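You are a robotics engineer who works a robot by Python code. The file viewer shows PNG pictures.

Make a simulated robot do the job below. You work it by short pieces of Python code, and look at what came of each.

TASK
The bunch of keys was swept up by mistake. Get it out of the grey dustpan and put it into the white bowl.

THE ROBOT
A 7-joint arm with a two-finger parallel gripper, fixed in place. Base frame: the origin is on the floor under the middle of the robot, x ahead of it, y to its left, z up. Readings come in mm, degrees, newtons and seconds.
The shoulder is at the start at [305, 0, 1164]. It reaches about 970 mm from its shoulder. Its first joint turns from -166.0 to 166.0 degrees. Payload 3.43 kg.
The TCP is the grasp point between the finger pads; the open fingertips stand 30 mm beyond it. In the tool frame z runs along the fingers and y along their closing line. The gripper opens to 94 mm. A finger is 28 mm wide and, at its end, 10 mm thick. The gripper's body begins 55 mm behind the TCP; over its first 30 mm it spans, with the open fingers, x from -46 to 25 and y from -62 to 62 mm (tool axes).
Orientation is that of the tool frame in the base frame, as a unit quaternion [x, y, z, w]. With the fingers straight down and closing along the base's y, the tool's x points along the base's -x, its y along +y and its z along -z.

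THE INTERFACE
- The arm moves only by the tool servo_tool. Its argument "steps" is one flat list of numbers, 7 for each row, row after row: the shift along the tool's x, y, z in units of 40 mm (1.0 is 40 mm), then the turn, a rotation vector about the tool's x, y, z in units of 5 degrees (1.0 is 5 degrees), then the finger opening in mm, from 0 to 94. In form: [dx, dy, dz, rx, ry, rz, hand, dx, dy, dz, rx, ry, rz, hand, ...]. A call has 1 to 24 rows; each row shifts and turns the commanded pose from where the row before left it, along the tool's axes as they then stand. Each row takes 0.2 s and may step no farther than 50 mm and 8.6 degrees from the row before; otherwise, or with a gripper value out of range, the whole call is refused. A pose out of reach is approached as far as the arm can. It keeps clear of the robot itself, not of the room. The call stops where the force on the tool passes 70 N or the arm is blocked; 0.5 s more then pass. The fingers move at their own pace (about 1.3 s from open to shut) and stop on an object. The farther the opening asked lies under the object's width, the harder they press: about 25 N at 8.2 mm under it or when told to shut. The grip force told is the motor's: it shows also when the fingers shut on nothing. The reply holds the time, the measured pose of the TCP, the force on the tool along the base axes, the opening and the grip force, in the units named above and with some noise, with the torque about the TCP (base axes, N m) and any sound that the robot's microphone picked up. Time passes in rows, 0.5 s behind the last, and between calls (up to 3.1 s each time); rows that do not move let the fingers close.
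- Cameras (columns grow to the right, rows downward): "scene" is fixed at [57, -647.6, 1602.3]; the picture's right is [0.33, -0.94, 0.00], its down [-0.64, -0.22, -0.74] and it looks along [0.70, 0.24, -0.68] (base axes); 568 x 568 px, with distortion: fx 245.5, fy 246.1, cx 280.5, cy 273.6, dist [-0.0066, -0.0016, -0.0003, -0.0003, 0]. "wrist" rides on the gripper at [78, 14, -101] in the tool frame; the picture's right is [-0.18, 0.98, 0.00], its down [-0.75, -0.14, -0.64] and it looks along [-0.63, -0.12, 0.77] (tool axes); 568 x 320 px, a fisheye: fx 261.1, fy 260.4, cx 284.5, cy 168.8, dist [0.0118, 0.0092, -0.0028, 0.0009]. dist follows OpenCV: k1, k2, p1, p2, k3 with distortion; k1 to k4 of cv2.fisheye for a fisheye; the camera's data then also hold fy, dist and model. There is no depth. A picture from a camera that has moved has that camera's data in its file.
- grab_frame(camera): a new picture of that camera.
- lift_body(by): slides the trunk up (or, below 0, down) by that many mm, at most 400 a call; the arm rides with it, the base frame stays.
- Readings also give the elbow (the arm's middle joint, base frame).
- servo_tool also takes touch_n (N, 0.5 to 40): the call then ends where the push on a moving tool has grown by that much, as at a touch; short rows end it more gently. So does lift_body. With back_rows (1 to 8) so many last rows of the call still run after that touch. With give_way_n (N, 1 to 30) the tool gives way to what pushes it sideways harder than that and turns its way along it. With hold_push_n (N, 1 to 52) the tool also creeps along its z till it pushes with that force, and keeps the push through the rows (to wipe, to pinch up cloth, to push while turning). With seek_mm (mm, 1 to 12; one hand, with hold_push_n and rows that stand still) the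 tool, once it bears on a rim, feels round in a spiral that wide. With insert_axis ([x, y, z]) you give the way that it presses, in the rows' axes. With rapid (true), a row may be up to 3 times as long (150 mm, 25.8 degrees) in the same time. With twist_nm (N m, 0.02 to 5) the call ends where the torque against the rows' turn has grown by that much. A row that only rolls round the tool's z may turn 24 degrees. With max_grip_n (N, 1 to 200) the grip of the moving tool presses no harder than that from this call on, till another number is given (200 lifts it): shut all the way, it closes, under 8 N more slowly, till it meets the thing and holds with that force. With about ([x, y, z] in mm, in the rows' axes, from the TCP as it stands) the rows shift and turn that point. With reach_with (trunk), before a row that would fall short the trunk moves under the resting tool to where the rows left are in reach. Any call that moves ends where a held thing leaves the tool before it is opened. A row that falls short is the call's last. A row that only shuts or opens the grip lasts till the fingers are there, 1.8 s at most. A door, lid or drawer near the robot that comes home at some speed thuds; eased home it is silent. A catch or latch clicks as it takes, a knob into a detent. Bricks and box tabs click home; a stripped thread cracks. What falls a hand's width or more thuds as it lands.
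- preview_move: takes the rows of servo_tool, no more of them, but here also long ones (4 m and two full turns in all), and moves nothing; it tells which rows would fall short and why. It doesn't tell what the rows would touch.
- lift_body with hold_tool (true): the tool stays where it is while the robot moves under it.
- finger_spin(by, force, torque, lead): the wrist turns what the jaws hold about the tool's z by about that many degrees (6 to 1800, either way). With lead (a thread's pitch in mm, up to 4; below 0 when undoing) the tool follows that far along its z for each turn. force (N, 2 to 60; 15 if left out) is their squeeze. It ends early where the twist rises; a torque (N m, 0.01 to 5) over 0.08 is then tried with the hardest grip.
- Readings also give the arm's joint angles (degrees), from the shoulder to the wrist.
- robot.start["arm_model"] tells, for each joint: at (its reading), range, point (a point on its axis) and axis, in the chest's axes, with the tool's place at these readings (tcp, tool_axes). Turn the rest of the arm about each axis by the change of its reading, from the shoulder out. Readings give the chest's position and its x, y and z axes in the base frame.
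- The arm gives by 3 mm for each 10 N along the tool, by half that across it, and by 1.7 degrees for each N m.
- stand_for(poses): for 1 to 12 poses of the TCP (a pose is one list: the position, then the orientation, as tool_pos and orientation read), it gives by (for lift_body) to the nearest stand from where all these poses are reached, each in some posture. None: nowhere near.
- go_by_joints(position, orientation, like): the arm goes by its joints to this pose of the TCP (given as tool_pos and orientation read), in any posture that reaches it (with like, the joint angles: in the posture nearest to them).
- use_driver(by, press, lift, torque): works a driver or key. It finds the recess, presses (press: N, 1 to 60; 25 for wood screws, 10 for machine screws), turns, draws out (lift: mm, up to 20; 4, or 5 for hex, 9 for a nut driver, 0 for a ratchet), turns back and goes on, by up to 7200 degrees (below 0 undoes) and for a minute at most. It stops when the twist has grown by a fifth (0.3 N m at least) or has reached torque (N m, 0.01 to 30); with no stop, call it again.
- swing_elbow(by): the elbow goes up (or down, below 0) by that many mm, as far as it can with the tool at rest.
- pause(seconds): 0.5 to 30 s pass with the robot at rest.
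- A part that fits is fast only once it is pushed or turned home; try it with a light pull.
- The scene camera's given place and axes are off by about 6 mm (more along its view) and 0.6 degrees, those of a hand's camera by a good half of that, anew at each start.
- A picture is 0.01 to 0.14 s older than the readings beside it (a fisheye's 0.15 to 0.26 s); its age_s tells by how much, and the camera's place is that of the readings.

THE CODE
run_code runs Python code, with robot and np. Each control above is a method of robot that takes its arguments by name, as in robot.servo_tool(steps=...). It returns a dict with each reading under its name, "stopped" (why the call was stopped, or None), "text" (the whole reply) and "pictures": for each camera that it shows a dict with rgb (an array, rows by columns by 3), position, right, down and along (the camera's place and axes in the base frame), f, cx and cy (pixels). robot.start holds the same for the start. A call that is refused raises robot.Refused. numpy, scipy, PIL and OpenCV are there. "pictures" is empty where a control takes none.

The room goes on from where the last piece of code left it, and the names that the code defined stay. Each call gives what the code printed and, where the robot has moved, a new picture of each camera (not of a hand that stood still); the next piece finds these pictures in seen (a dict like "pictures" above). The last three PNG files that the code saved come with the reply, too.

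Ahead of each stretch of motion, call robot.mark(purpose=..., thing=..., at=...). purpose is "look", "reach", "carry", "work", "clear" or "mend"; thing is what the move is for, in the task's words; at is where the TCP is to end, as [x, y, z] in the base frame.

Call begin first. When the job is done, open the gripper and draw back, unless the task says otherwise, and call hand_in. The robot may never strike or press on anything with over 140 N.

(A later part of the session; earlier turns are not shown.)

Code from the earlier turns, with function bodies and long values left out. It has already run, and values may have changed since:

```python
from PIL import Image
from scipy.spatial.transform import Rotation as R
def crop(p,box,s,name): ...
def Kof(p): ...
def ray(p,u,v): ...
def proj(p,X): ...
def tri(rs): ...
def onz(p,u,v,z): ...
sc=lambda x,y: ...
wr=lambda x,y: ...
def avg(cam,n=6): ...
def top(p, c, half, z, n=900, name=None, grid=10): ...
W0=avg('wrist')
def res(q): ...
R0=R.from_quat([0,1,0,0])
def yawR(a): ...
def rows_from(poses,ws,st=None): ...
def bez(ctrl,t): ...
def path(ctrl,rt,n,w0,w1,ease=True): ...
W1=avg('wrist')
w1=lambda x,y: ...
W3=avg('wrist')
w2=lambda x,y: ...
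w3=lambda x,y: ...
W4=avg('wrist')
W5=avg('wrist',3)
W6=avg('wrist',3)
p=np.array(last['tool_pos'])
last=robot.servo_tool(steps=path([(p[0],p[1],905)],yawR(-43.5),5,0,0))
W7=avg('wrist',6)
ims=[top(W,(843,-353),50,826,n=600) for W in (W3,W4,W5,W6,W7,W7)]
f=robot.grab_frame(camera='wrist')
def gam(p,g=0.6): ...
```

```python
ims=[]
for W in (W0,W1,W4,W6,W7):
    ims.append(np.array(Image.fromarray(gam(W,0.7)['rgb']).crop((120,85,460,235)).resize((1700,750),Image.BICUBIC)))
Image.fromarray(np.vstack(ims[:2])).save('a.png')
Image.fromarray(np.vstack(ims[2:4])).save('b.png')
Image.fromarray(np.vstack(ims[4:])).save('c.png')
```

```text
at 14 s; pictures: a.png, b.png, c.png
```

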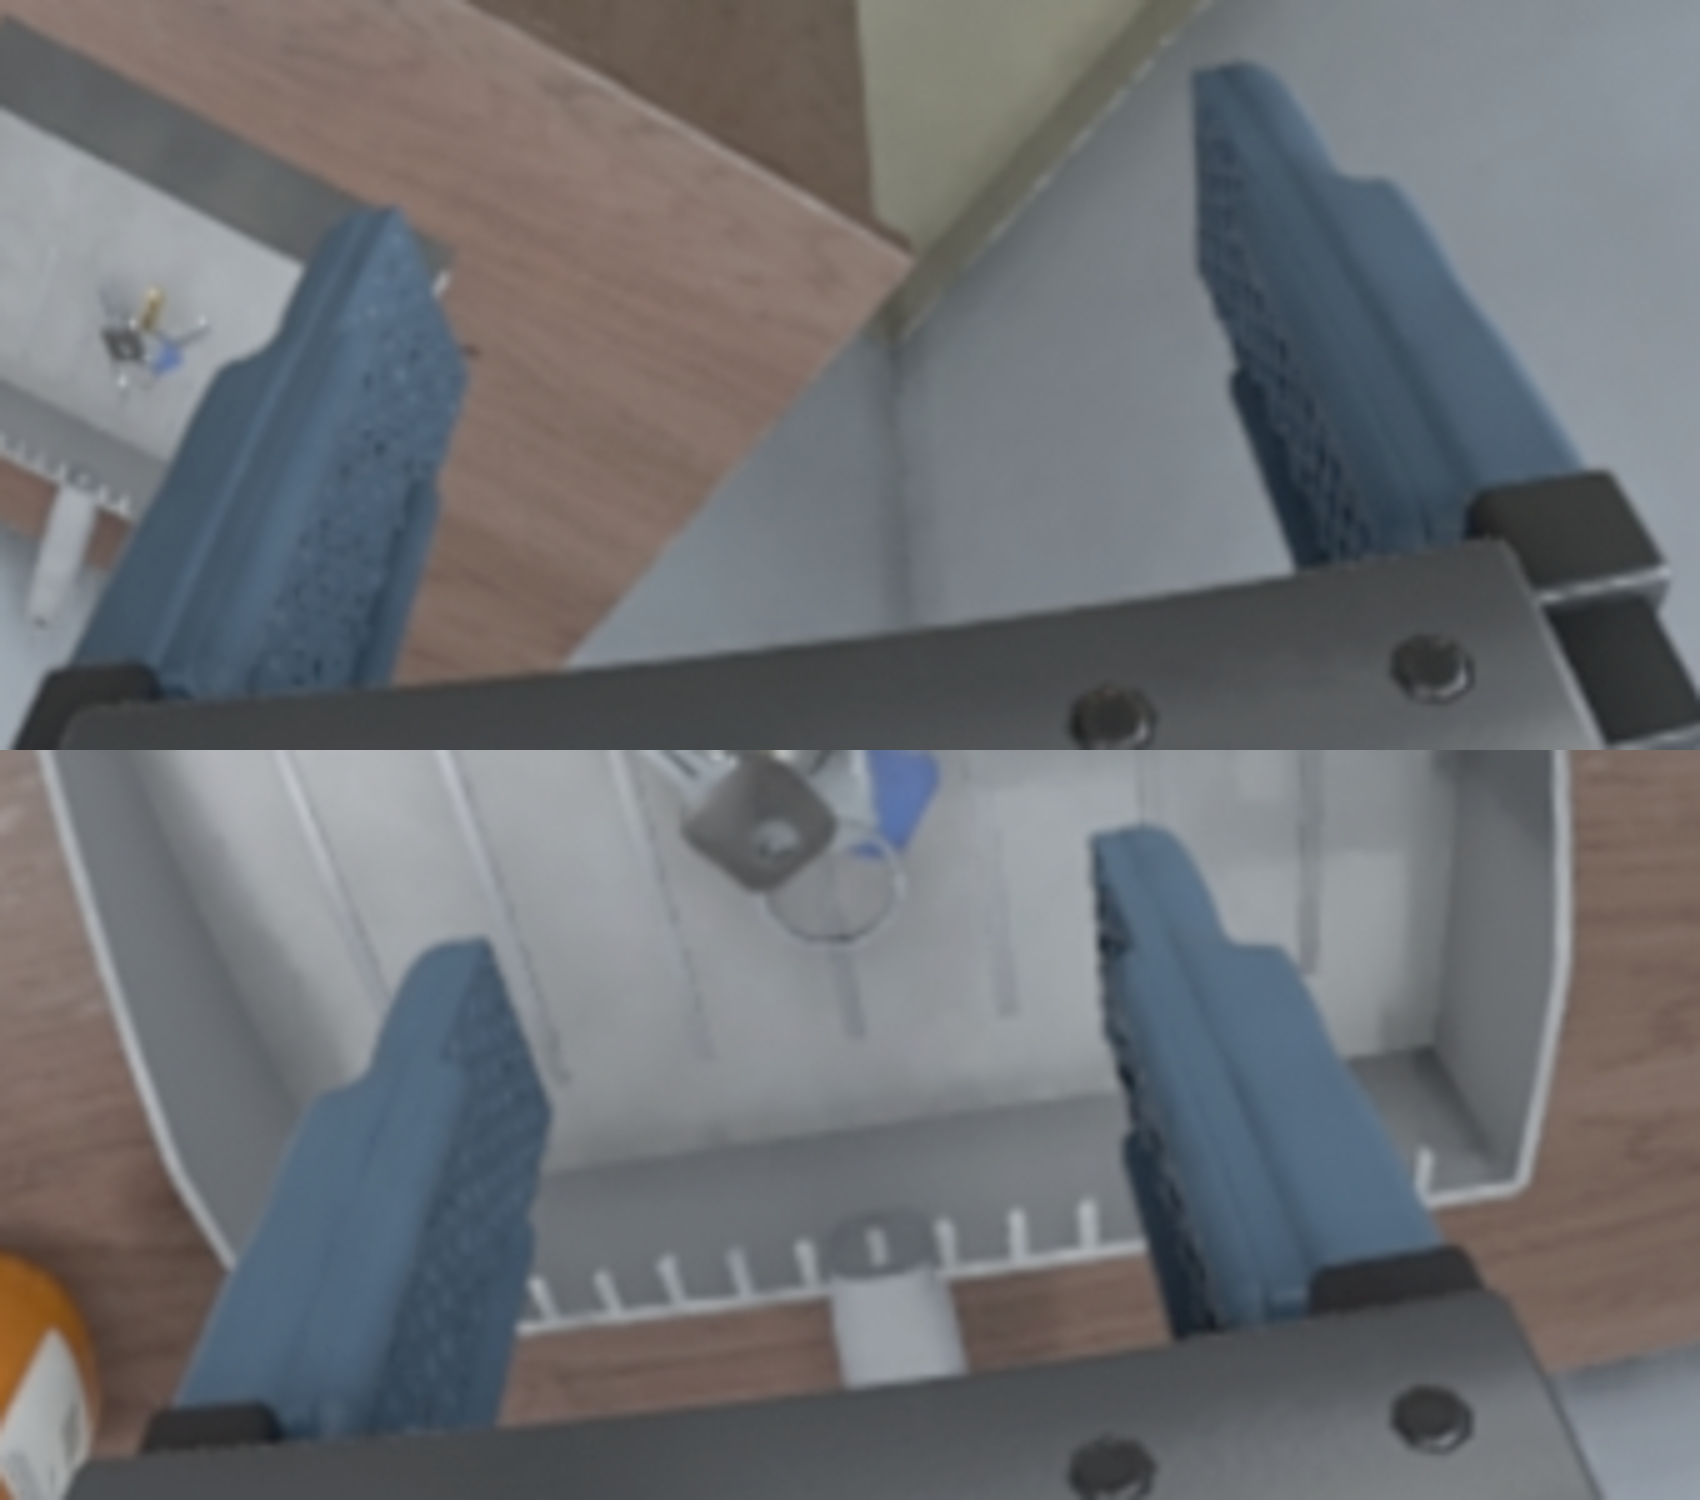

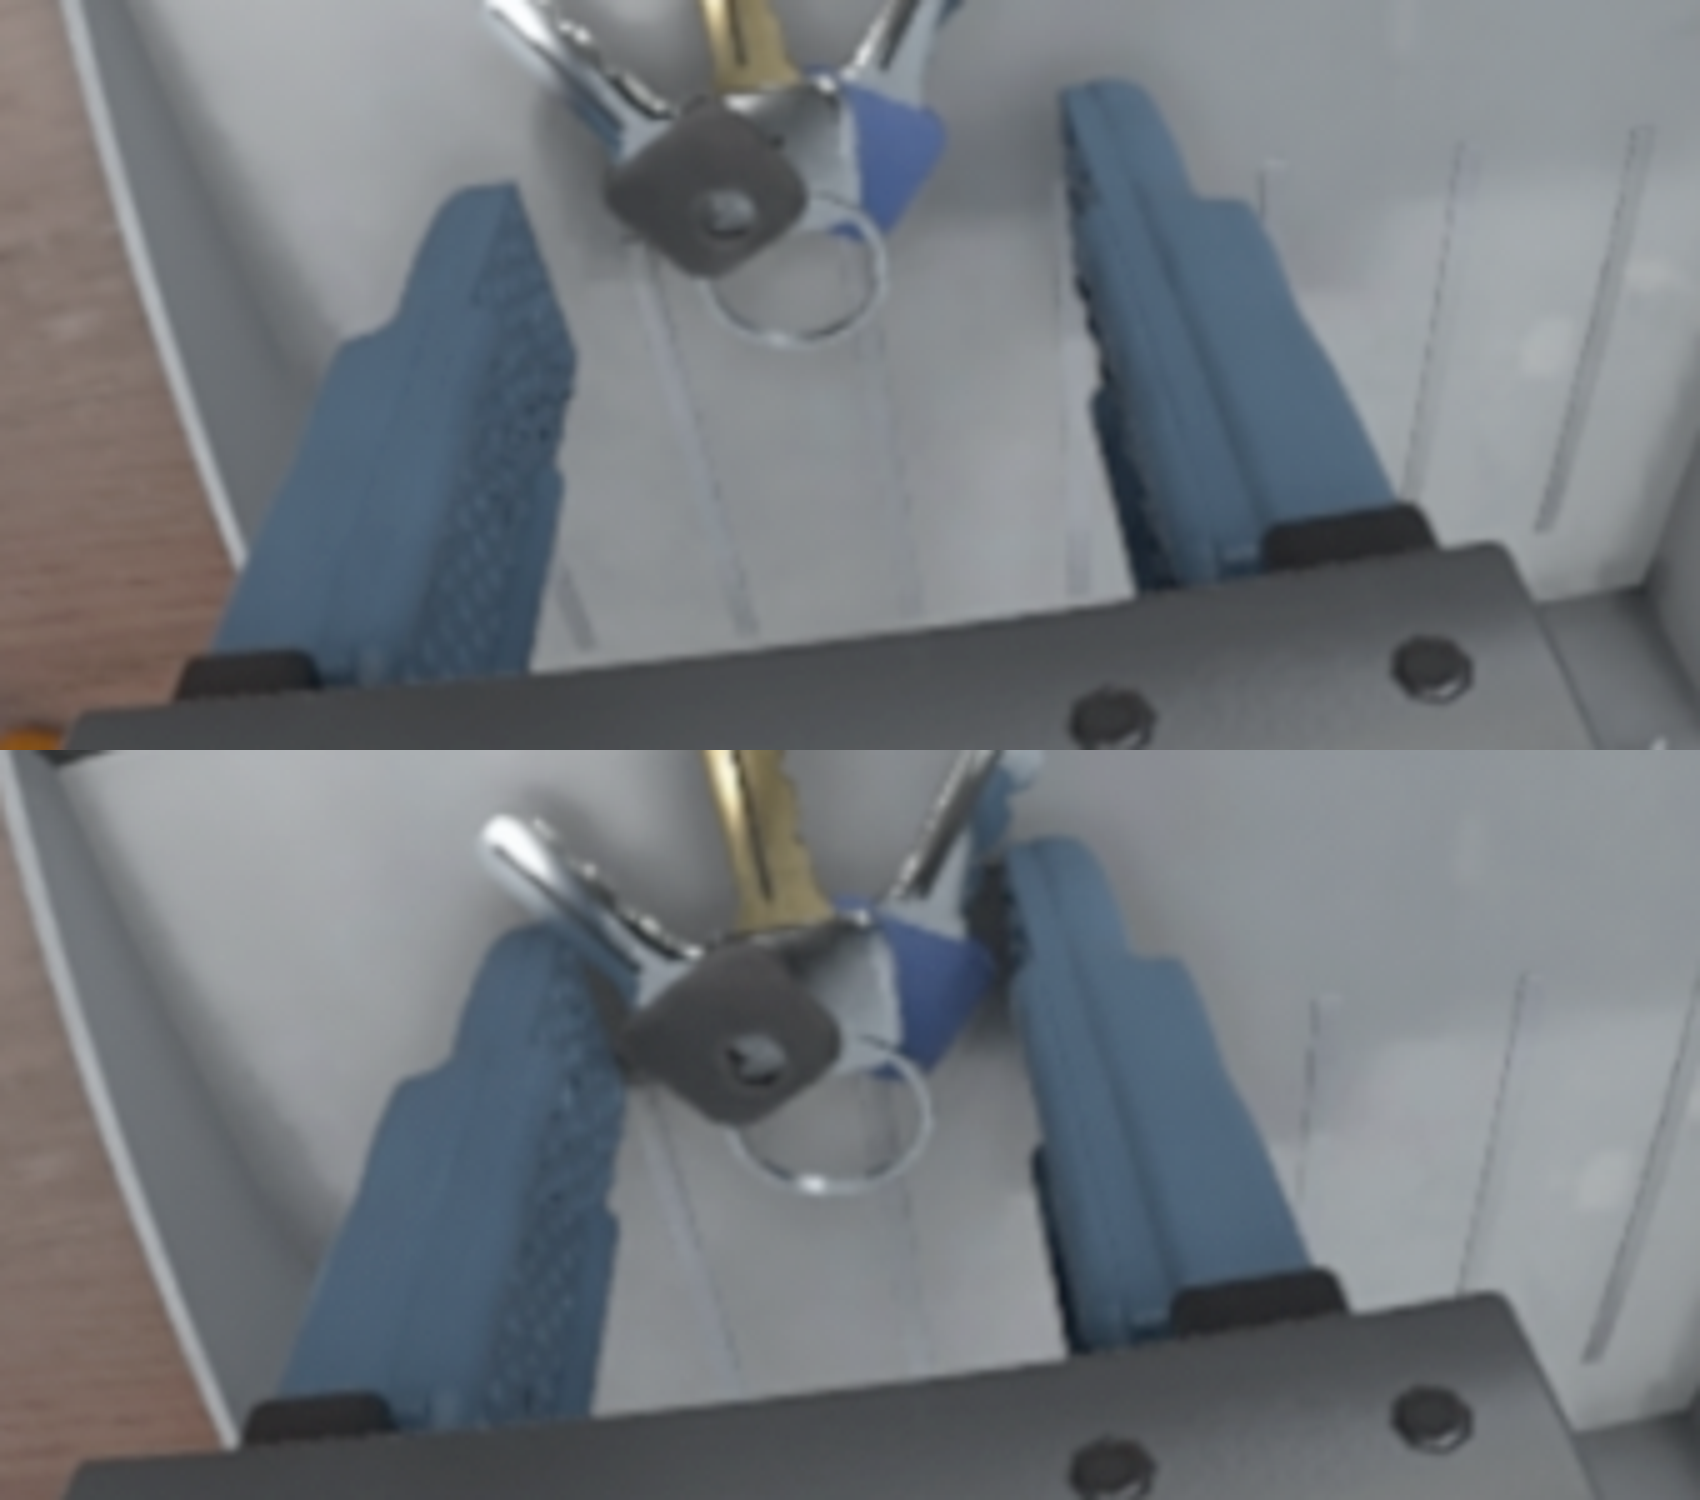

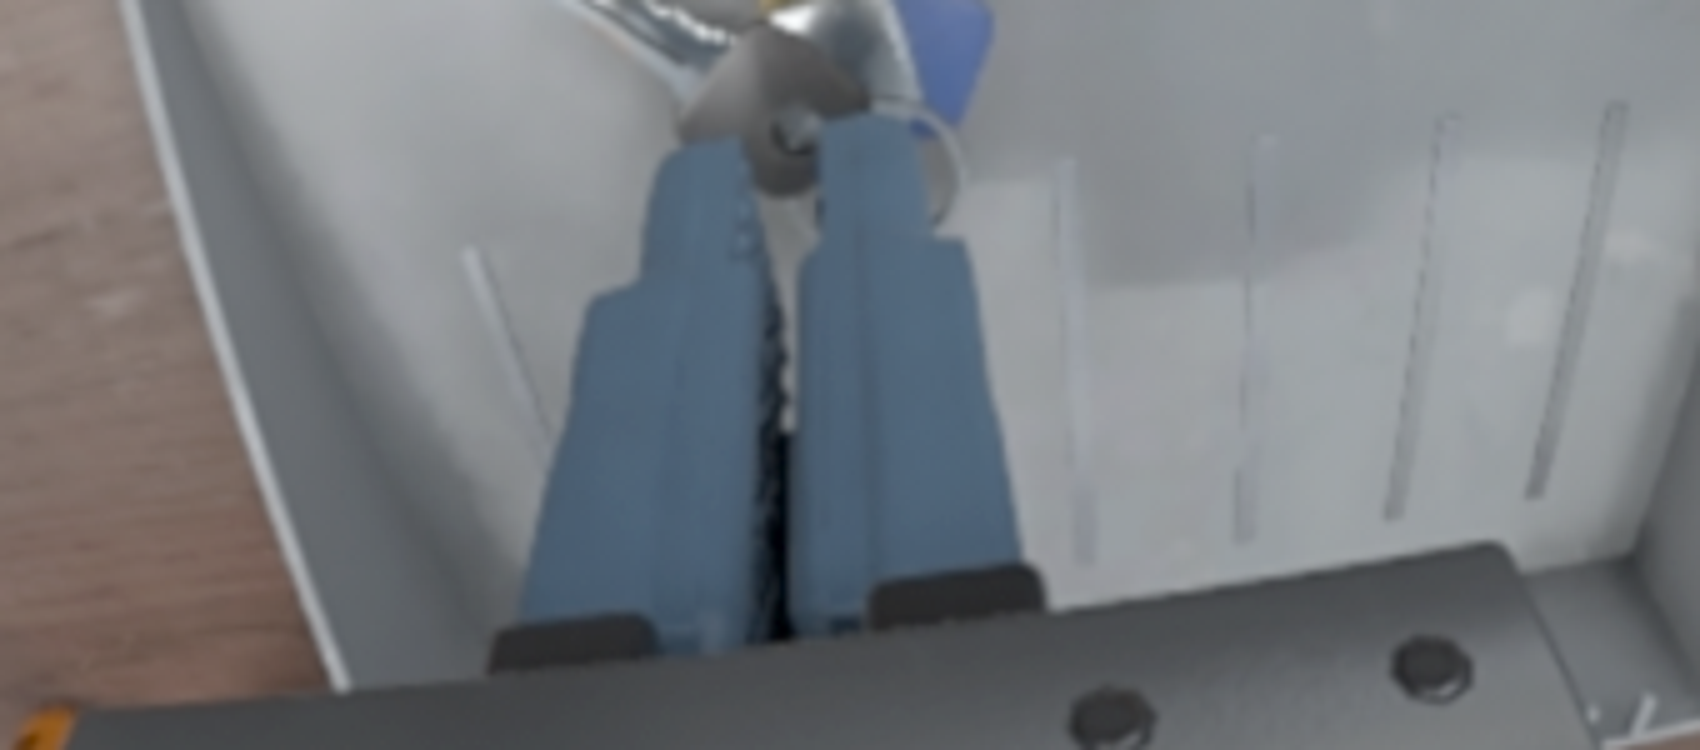

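```python
T=dict(W0);T['position']=np.array([78,14,-101.]);
for k in ['right','down','along']: T[k]=R0.inv().apply(W0[k])
fc=lambda x,y:(120+x/5-.5,85+(y%750)/5-.5)
for w,l,r,bl,br in [(93.8,(398,207),(1193,70),(150,667),(1470,495)),(69.8,(487,938),(1090,835),(275,1410),(1313,1272)),(63,(515,184),(1060,90),(310,655),(1265,527)),(49.8,(572,922),(1008,845),(385,1395),(1175,1292)),(0,(740,140),(822,122),(650,618),(872,585))]:
    a,b=onz(T,*fc(*l),30),onz(T,*fc(*r),30);c,d=onz(T,*fc(*bl),-45),onz(T,*fc(*br),-45)
    print(w,a,b,round(b[1]-a[1],1),c,d,round(d[1]-c[1],1))
print('back corners',onz(T,*fc(468,372),30),onz(T,*fc(1197,268),30),onz(T,*fc(550,1108),30),onz(T,*fc(577,355),30))
top(gam(W7,0.8),(835,-345),60,829,name='a.png');
```

```text
93.8 [ 12.6 -50.2  30. ] [13.  43.4 30. ] 93.6 [ 17.5 -48.9 -45. ] [ 18.3  44.9 -45. ] 93.8
69.8 [ 12.6 -38.5  30. ] [12.8 31.6 30. ] 70.1 [ 17.2 -37.6 -45. ] [ 18.2  34.1 -45. ] 71.6
63 [ 12.4 -35.   30. ] [12.7 28.2 30. ] 63.2 [ 17.4 -34.5 -45. ] [ 18.4  30.9 -45. ] 65.3
49.8 [ 12.5 -27.9  30. ] [12.9 22.4 30. ] 50.3 [ 17.7 -28.2 -45. ] [ 18.3  25.  -45. ] 53.2
0 [12.7 -8.  30. ] [13.2  1.5 30. ] 9.5 [ 17.6  -8.9 -45. ] [ 18.2   5.8 -45. ] 14.7
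back corners [-13.  -50.2  30. ] [-13.9  43.1  30. ] [-12.9 -38.7  30. ] [-13.1 -35.1  30. ]
at 14 s; pictures: a.png
```

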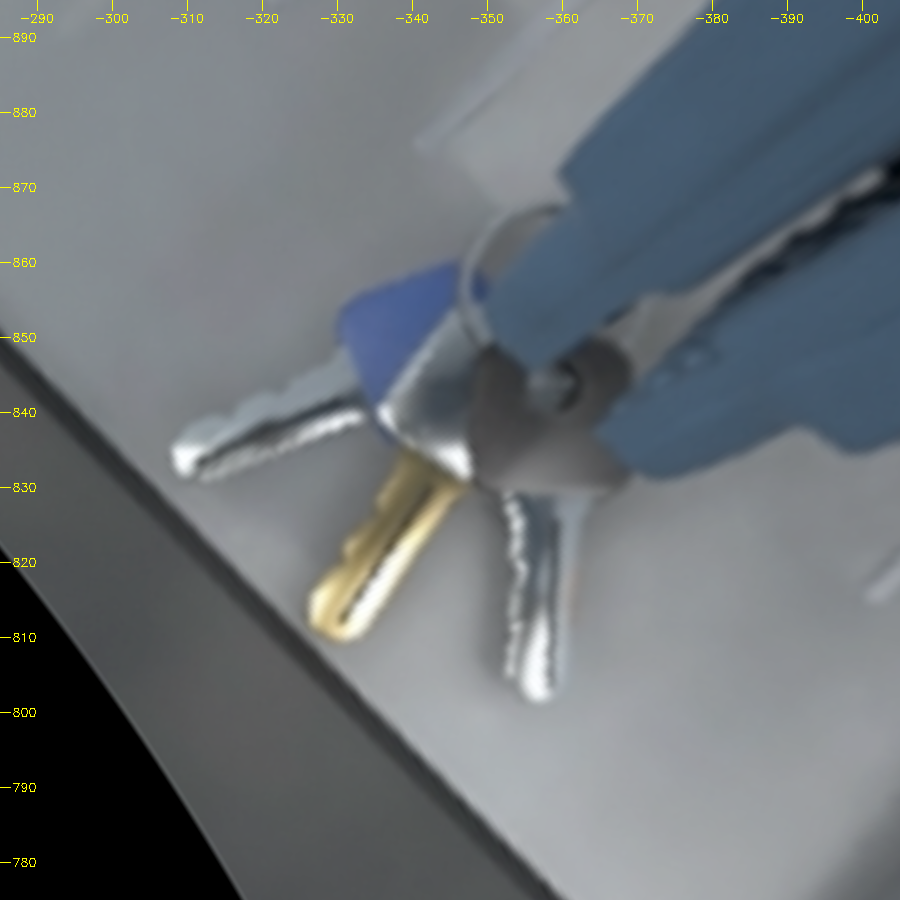

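```python
c6=lambda x,y:(200+x/7-.5,60+y/7-.5)
for n,uv,h in [('black outer corner',(305,595),10),('black blade outer root',(325,520),10),('black blade outer mid',(215,418),10),('black blade outer tip',(118,335),10),('blue corner',(832,475),3),('blue blade outer root',(795,430),2),('blue blade outer mid',(845,310),2),('blue blade outer tip',(897,190),2),('ring c',(600,685),6),('ring back',(610,793),6),('ring right',(742,690),6),('brass tip',(470,90),6),('black back',(470,700),10),('blue back',(735,625),3)]:
    print(n,onz(T,*c6(*uv),30.5-h)+[0,2.8,0])
c5=lambda x,y:(90+x/7-.5,y/7-.5)
for h in (0,2,3,4,6): print(h,onz(T,*c5(257,592),30-h),onz(T,*c5(290,615),30),onz(T,*c5(470,975),30))
```

```text
black outer corner [  0.2 -21.7  20.5]
black blade outer root [  6.8 -18.2  20.5]
black blade outer mid [ 17.5 -24.1  20.5]
black blade outer tip [ 26.  -29.3  20.5]
blue corner [-0.7 21.8 27.5]
blue blade outer root [ 3.4 19.3 28.5]
blue blade outer mid [13.6 24.6 28.5]
blue blade outer tip [23.1 29.7 28.5]
ring c [-16.4  -0.4  24.5]
ring back [-28.7  -1.8  24.5]
ring right [-19.2  11.6  24.5]
brass tip [37.9  0.3 24.5]
black back [-12.9 -10.9  20.5]
blue back [-14.3  11.8  27.5]
0 [ 51.  -85.3  30. ] [ 48.1 -83.1  30. ] [ 10.3 -82.6  30. ]
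2 [ 51.4 -83.8  28. ] [ 48.1 -83.1  30. ] [ 10.3 -82.6  30. ]
3 [ 51.6 -83.1  27. ] [ 48.1 -83.1  30. ] [ 10.3 -82.6  30. ]
4 [ 51.8 -82.3  26. ] [ 48.1 -83.1  30. ] [ 10.3 -82.6  30. ]
6 [ 52.2 -80.8  24. ] [ 48.1 -83.1  30. ] [ 10.3 -82.6  30. ]
at 14 s; pictures: none, as the robot has not moved
```

```python
c7=lambda x,y:(200+x/7-.5,30+y/7-.5)
Rt=R.from_quat(last['orientation']);pt=np.array(last['tool_pos']);FZ=823.8
def kp(uv,h): return onz(T,*uv,last['tool_pos'][2]-FZ-h)+[0,3.2,0]
B=kp(c7(832,410),3);A=kp(c7(388,572),10);C=kp(c7(450,105),6)
M=(A+B)/2;ax=(C-M)[:2];ax/=np.linalg.norm(ax)
a1=np.degrees(np.arctan2(ax[1],ax[0]));a2=np.degrees(np.arctan2(-(B-A)[0],(B-A)[1]));print(A,B,C,a1,a2)
yaw_now=(Rt*R0.inv()).as_euler('zyx',degrees=True)[0];yw=yaw_now-(a1+a2)/2
g=pt+Rt.apply([*(M[:2]-9*ax),0]);print(g,yaw_now,yw)
RG=yawR(yw)*R.from_euler('x',0.7,degrees=True)
robot.mark(purpose="mend",thing="bunch of keys",at=[float(g[0]),float(g[1]),854])
st=np.array(path([(g[0],g[1],878),(g[0],g[1],872)],RG,6,60,60)).reshape(-1,7)
last=robot.servo_tool(steps=[float(x) for x in st.ravel()]);print(last['text'])
W8=avg('wrist',4)
crop(gam(W8,0.7),(200,30,360,190),7,'a.png')
```

```text
[  5.6 -15.8  49.3] [11.3 26.8 56.3] [46.3 -1.  53.3] -9.816341039592071 -7.648470328759534
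[ 850.6 -353.1  883.1] -43.79438385148226 -35.06197816730646
time: 15.8
tool_pos: [850.0, -352.2, 873.7]
orientation: [0.301, 0.954, -0.005, 0.0]
ft_force: [-0.3, -0.2, 0.0]
torque: [0.02, -0.01, 0.01]
width: 60.5
grasp_force: 0.1
joint angles: [67.7, 83.7, -93.8, 74.5, 84.3, -85.0, 42.3]
elbow: [492.2, -355.3, 1116.3]
joints allow a turn about the tool's z of: [130.0, -210.0]
trunk travel left (down, up): [-279.0, 211.0]
chest position: [306.1, -0.3, 1162.6]
chest axes: [[1.0, 0.0, -0.0015], [0.0, 1.0, 0.0008], [0.0015, -0.0008, 1.0]]
at 16 s; pictures: scene, wrist, a.png
```

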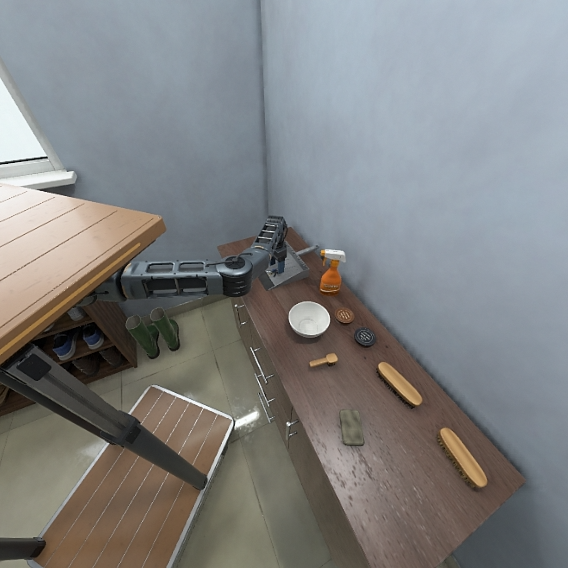

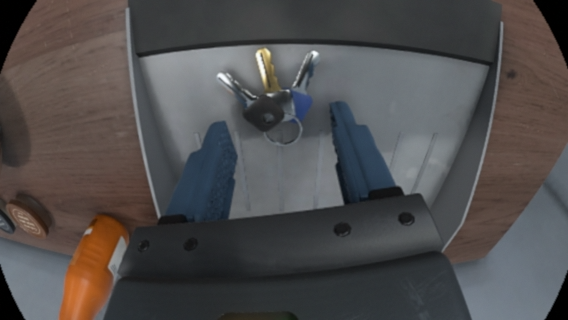

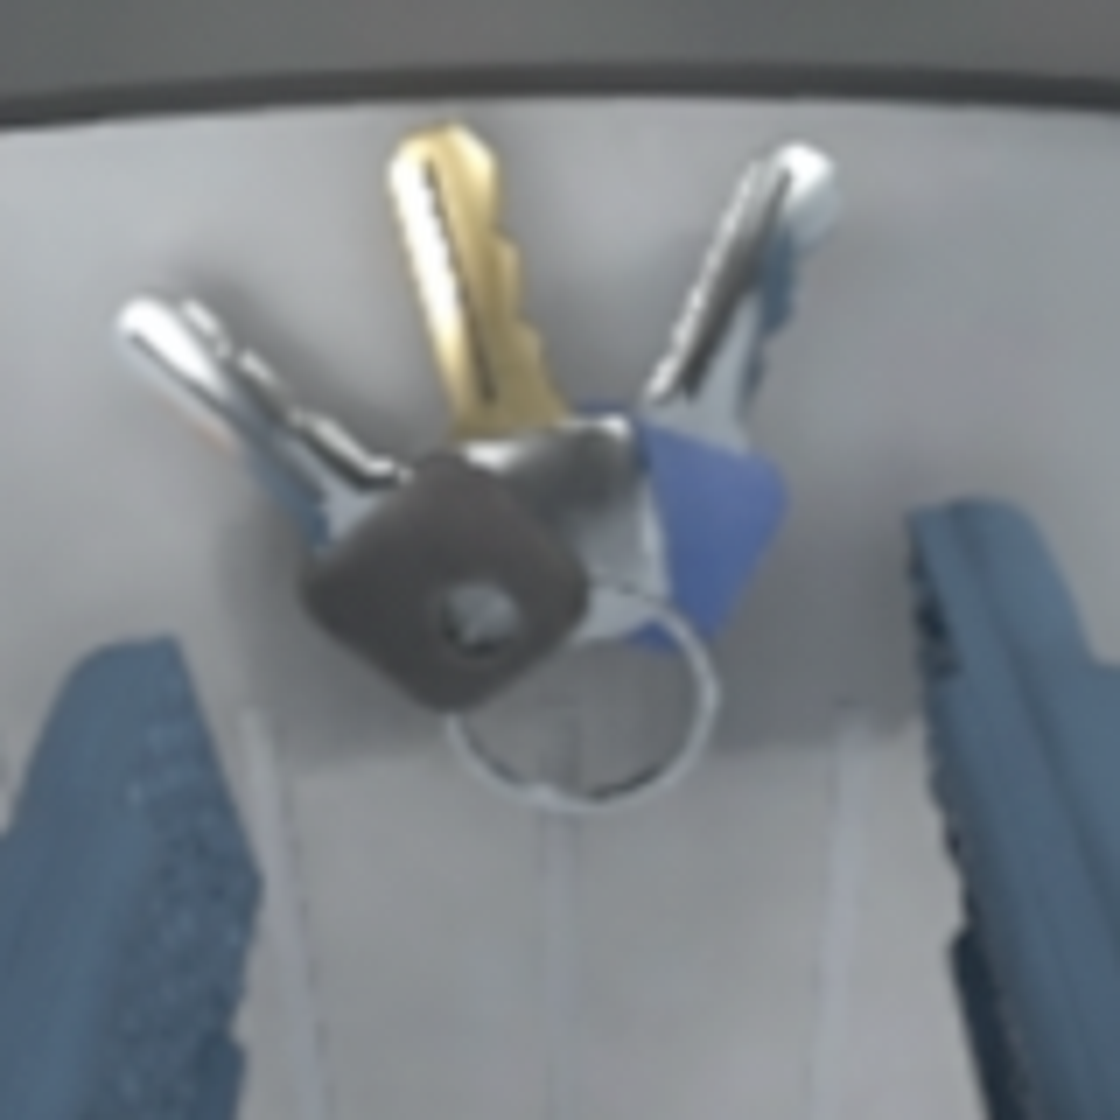

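```python
Rt=R.from_quat(last['orientation']);pt=np.array(last['tool_pos'])
B=kp(c7(790,490),3);A=kp(c7(298,595),10);C=kp(c7(437,125),6)
M=(A+B)/2;print(A,B,C,M)
d=np.clip(M[:2]-[9,0],-3,3);print(d)
st=[]
for i,dz in enumerate([4,4,4,3]+[1.2]*8):
    st+=[float(d[0]/3/40) if i<3 else 0,float(d[1]/3/40) if i<3 else 0,dz/40,0,0,0,60]
last=robot.servo_tool(steps=st,touch_n=3);print(last['text'])
W9=avg('wrist',4)
crop(gam(W9,0.7),(200,60,360,220),7,'a.png')
```

```text
[  9.5 -22.   39.9] [ 8.2 21.6 46.9] [46.8 -1.3 43.9] [ 8.8 -0.2 43.4]
[-0.2 -0.2]
time: 18.1
tool_pos: [849.7, -352.8, 854.5]
orientation: [0.302, 0.953, -0.005, -0.001]
ft_force: [0.7, 0.8, 0.3]
torque: [0.03, -0.04, -0.02]
width: 60.5
grasp_force: 0.0
joint angles: [67.6, 82.0, -94.2, 73.6, 83.0, -83.9, 41.8]
elbow: [495.0, -352.7, 1105.0]
joints allow a turn about the tool's z of: [130.0, -210.0]
trunk travel left (down, up): [-279.0, 211.0]
chest position: [306.1, -0.3, 1162.6]
chest axes: [[1.0, 0.0, -0.0015], [0.0, 1.0, 0.0007], [0.0015, -0.0007, 1.0]]
stopped in row 9: the force on the tool changed by as much as was asked; the commanded pose now lies on the row's line, as far along as the tool got
at 18 s; pictures: scene, wrist, a.png
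```

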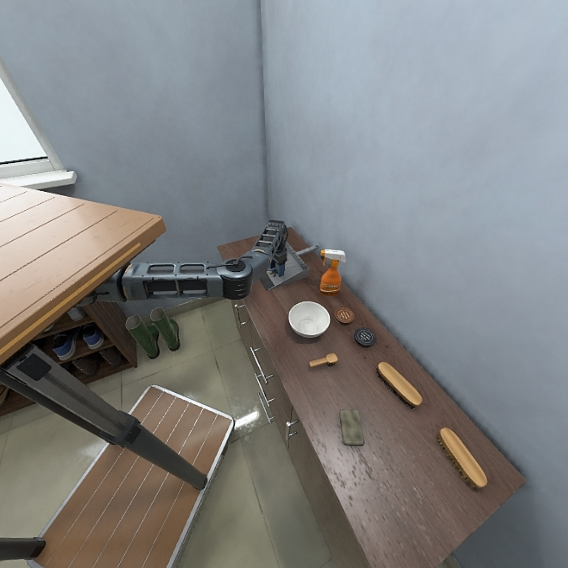

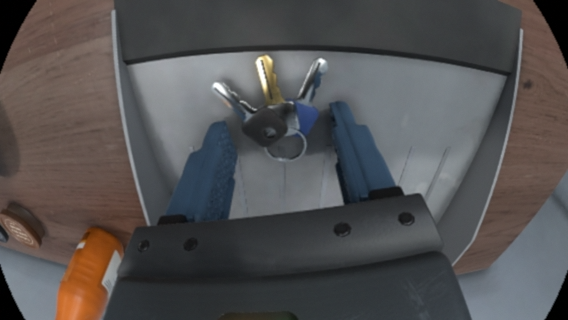

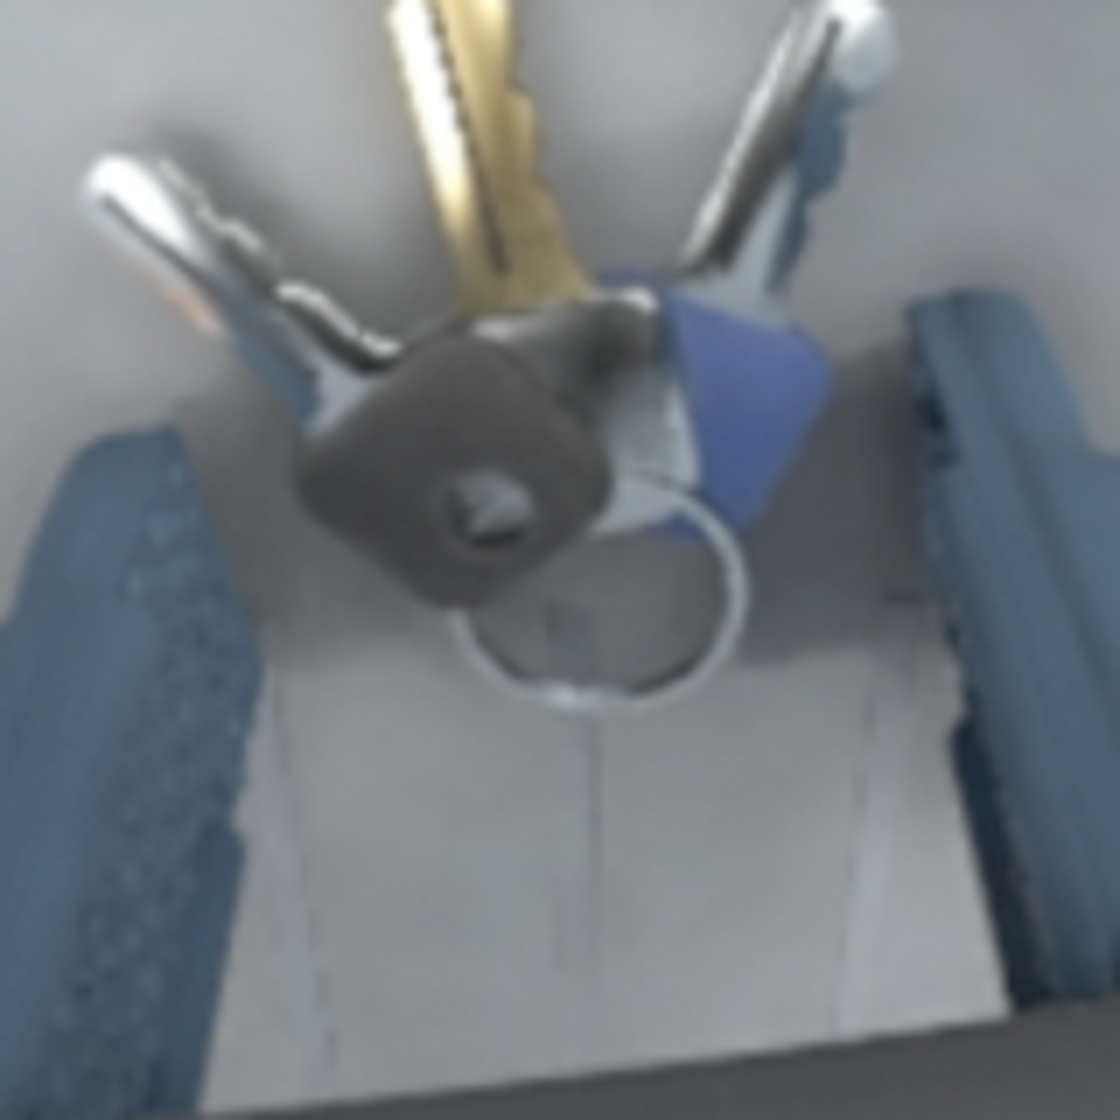

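```python
B=kp(c6(830,372),3);A=kp(c6(293,480),10);print(A,B)
dx=float(np.clip((A[0]+B[0])/2-8.5,-1.5,1.5))
last=robot.servo_tool(steps=[dx/40,0,0.4/40,0,0,0,56]+[0,0,0,0,0,0,0]*3,max_grip_n=10);print(last['text'])
W10=avg('wrist',4)
crop(gam(W10,0.7),(200,60,360,220),7,'a.png')
```

```text
[ 10.8 -19.3  20.7] [ 8.7 23.1 27.7]
time: 19.6
tool_pos: [850.6, -351.6, 854.6]
orientation: [0.301, 0.954, -0.006, -0.001]
ft_force: [0.1, 1.0, 2.1]
mean force: [-0.39, -0.19, 2.91]
torque: [0.01, 0.06, 0.05]
width: 49.9
grasp_force: 9.2
joint angles: [67.5, 82.1, -94.3, 73.8, 82.8, -84.1, 42.1]
elbow: [494.1, -355.4, 1107.5]
joints allow a turn about the tool's z of: [130.0, -210.0]
trunk travel left (down, up): [-279.0, 211.0]
chest position: [306.0, -0.2, 1162.6]
chest axes: [[1.0, 0.0, -0.0015], [0.0, 1.0, 0.0007], [0.0015, -0.0007, 1.0]]
at 20 s; pictures: scene, wrist, a.png
```

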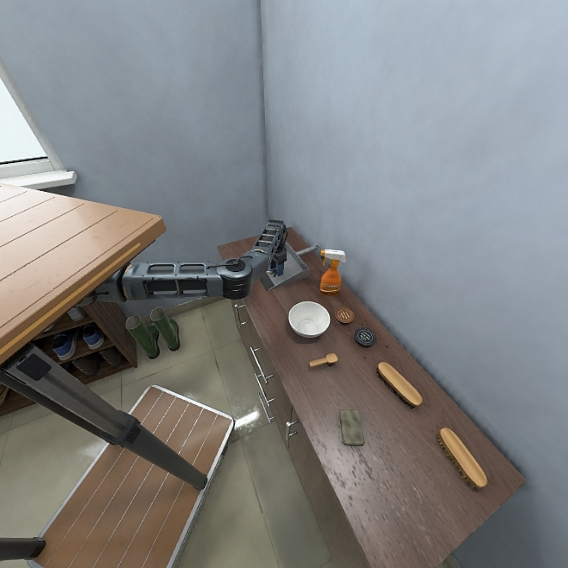

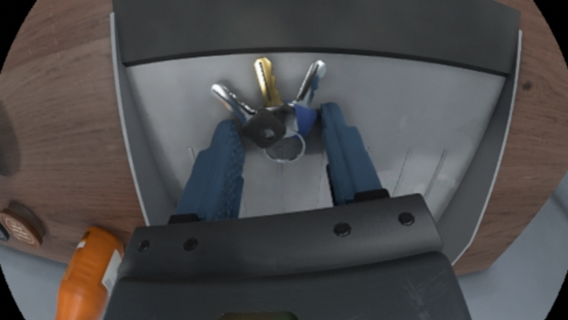

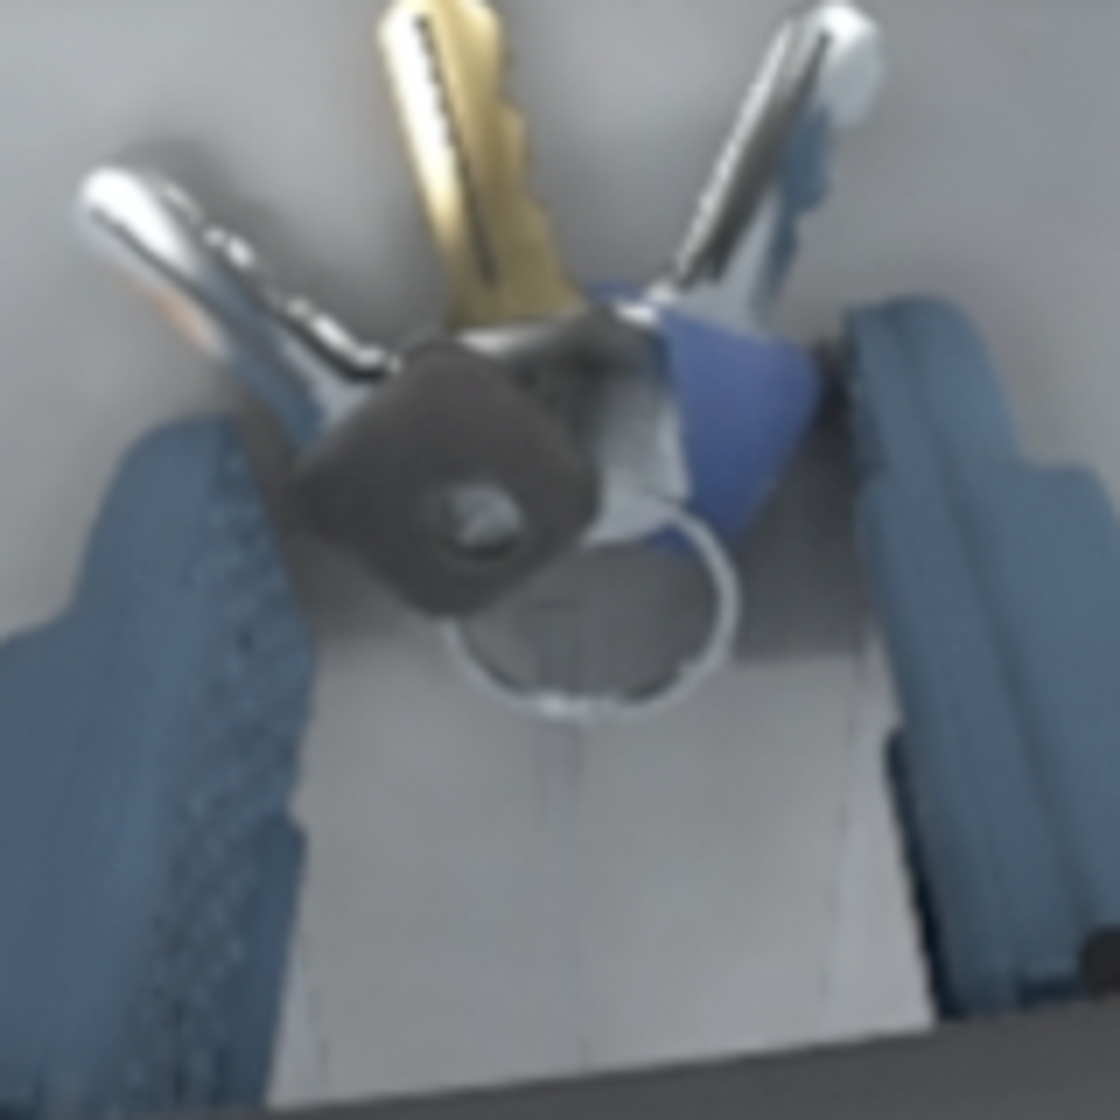

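```python
robot.mark(purpose="carry",thing="bunch of keys",at=[600,-562,862])
st=[]
for dz in [1,2,3,5,7,7,5]: st+=[0,0,-dz/40,0,0,0,0]
last=robot.servo_tool(steps=st);print(last['text'])
W11=avg('wrist',2)
crop(gam(W11,0.7),(200,60,360,220),7,'a.png')
```

```text
time: 20.7
tool_pos: [849.5, -352.6, 864.2]
orientation: [0.301, 0.954, -0.006, -0.002]
ft_force: [-0.5, -0.6, 0.3]
torque: [0.01, 0.03, -0.04]
width: 39.2
grasp_force: 0.4
joint angles: [67.8, 82.6, -93.7, 74.5, 83.2, -84.8, 42.3]
elbow: [493.2, -355.5, 1109.4]
joints allow a turn about the tool's z of: [130.0, -210.0]
trunk travel left (down, up): [-279.0, 211.0]
chest position: [306.1, -0.3, 1162.6]
chest axes: [[1.0, 0.0, -0.0015], [0.0, 1.0, 0.0007], [0.0015, -0.0007, 1.0]]
stopped in row 4: the held thing left the tool; the commanded pose is now the measured one
at 22 s; pictures: scene, wrist, a.png
```

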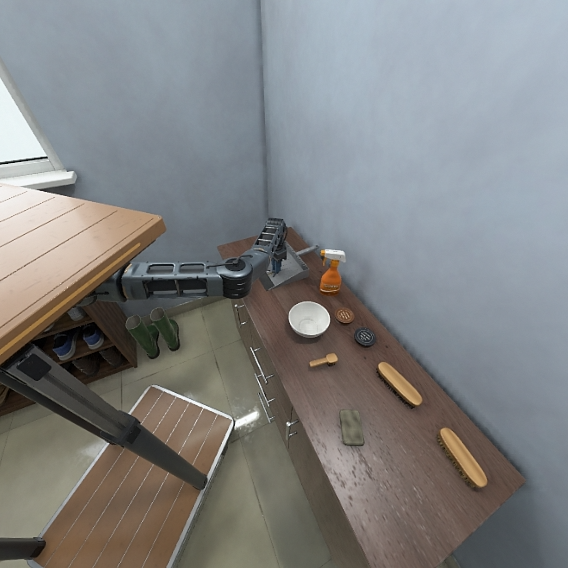

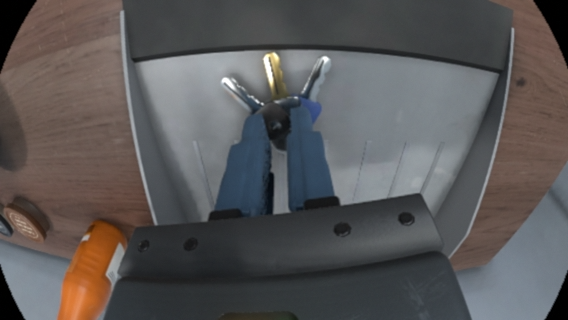

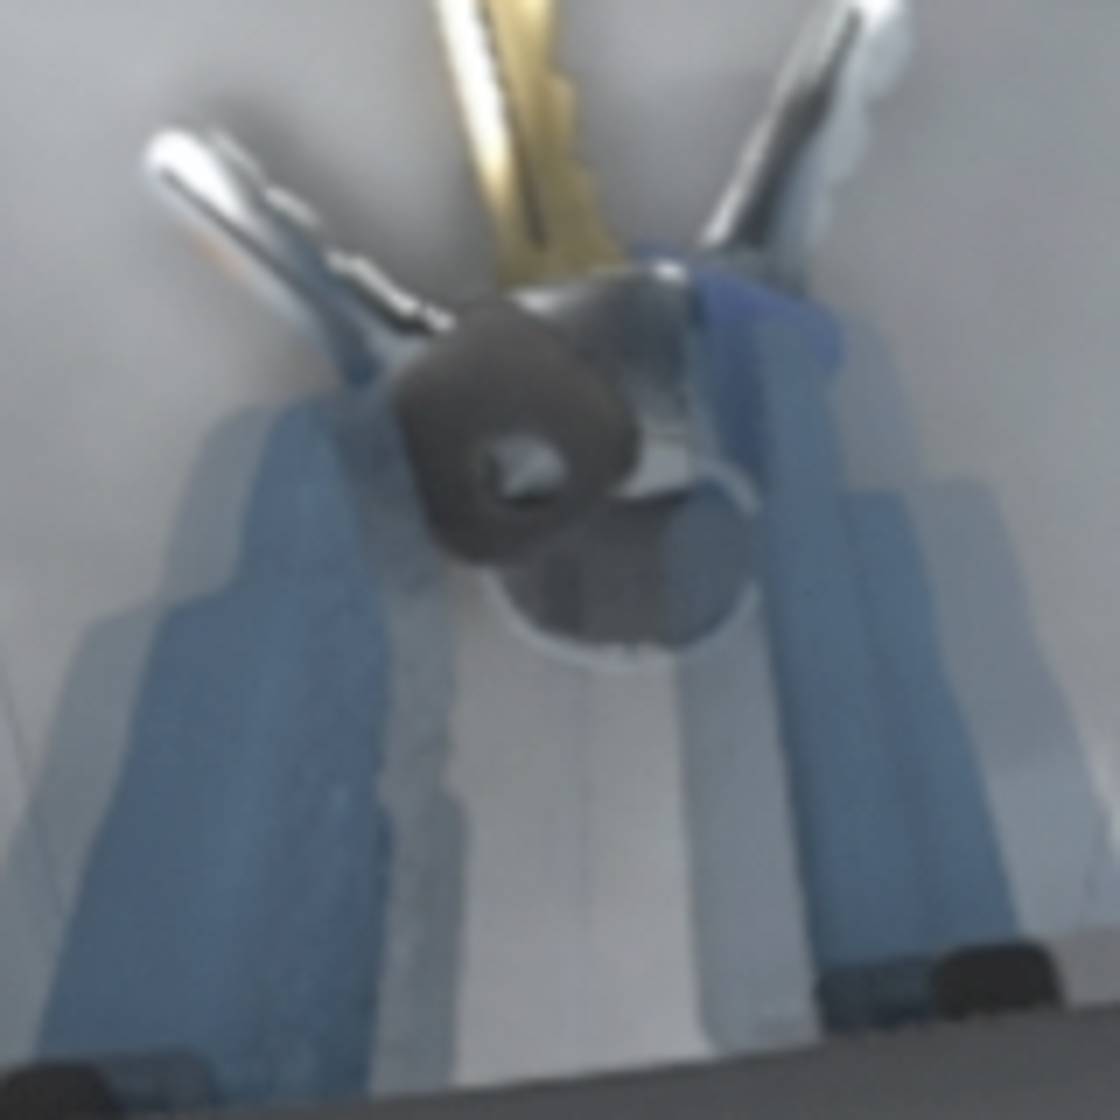

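```python
W11=avg('wrist',6)
def fix(W,st):
    # camera pose from the tool pose, corrected so that the fingertips come out centred
    Rt=R.from_quat(st['orientation']);pt=np.array(st['tool_pos']);q=dict(W)
    q['position']=pt+Rt.apply(T['position']+[0,3.3,0])
    for k in ['right','down','along']: q[k]=Rt.apply(T[k])
    return q
F11=fix(W11,last)
top(gam(F11,0.8),(825,-345),45,830.5,name='a.png',grid=5)
top(gam(F11,0.8),(825,-345),45,823,name='b.png',grid=5)
a=top(gam(W3,0.8),(850,-350),110,822,n=990,grid=20);b=top(gam(W4,0.8),(850,-350),110,822,n=990,grid=20)
Image.fromarray(np.hstack([a,b])).save('c.png')
```

```text
at 22 s; pictures: a.png, b.png, c.png
```

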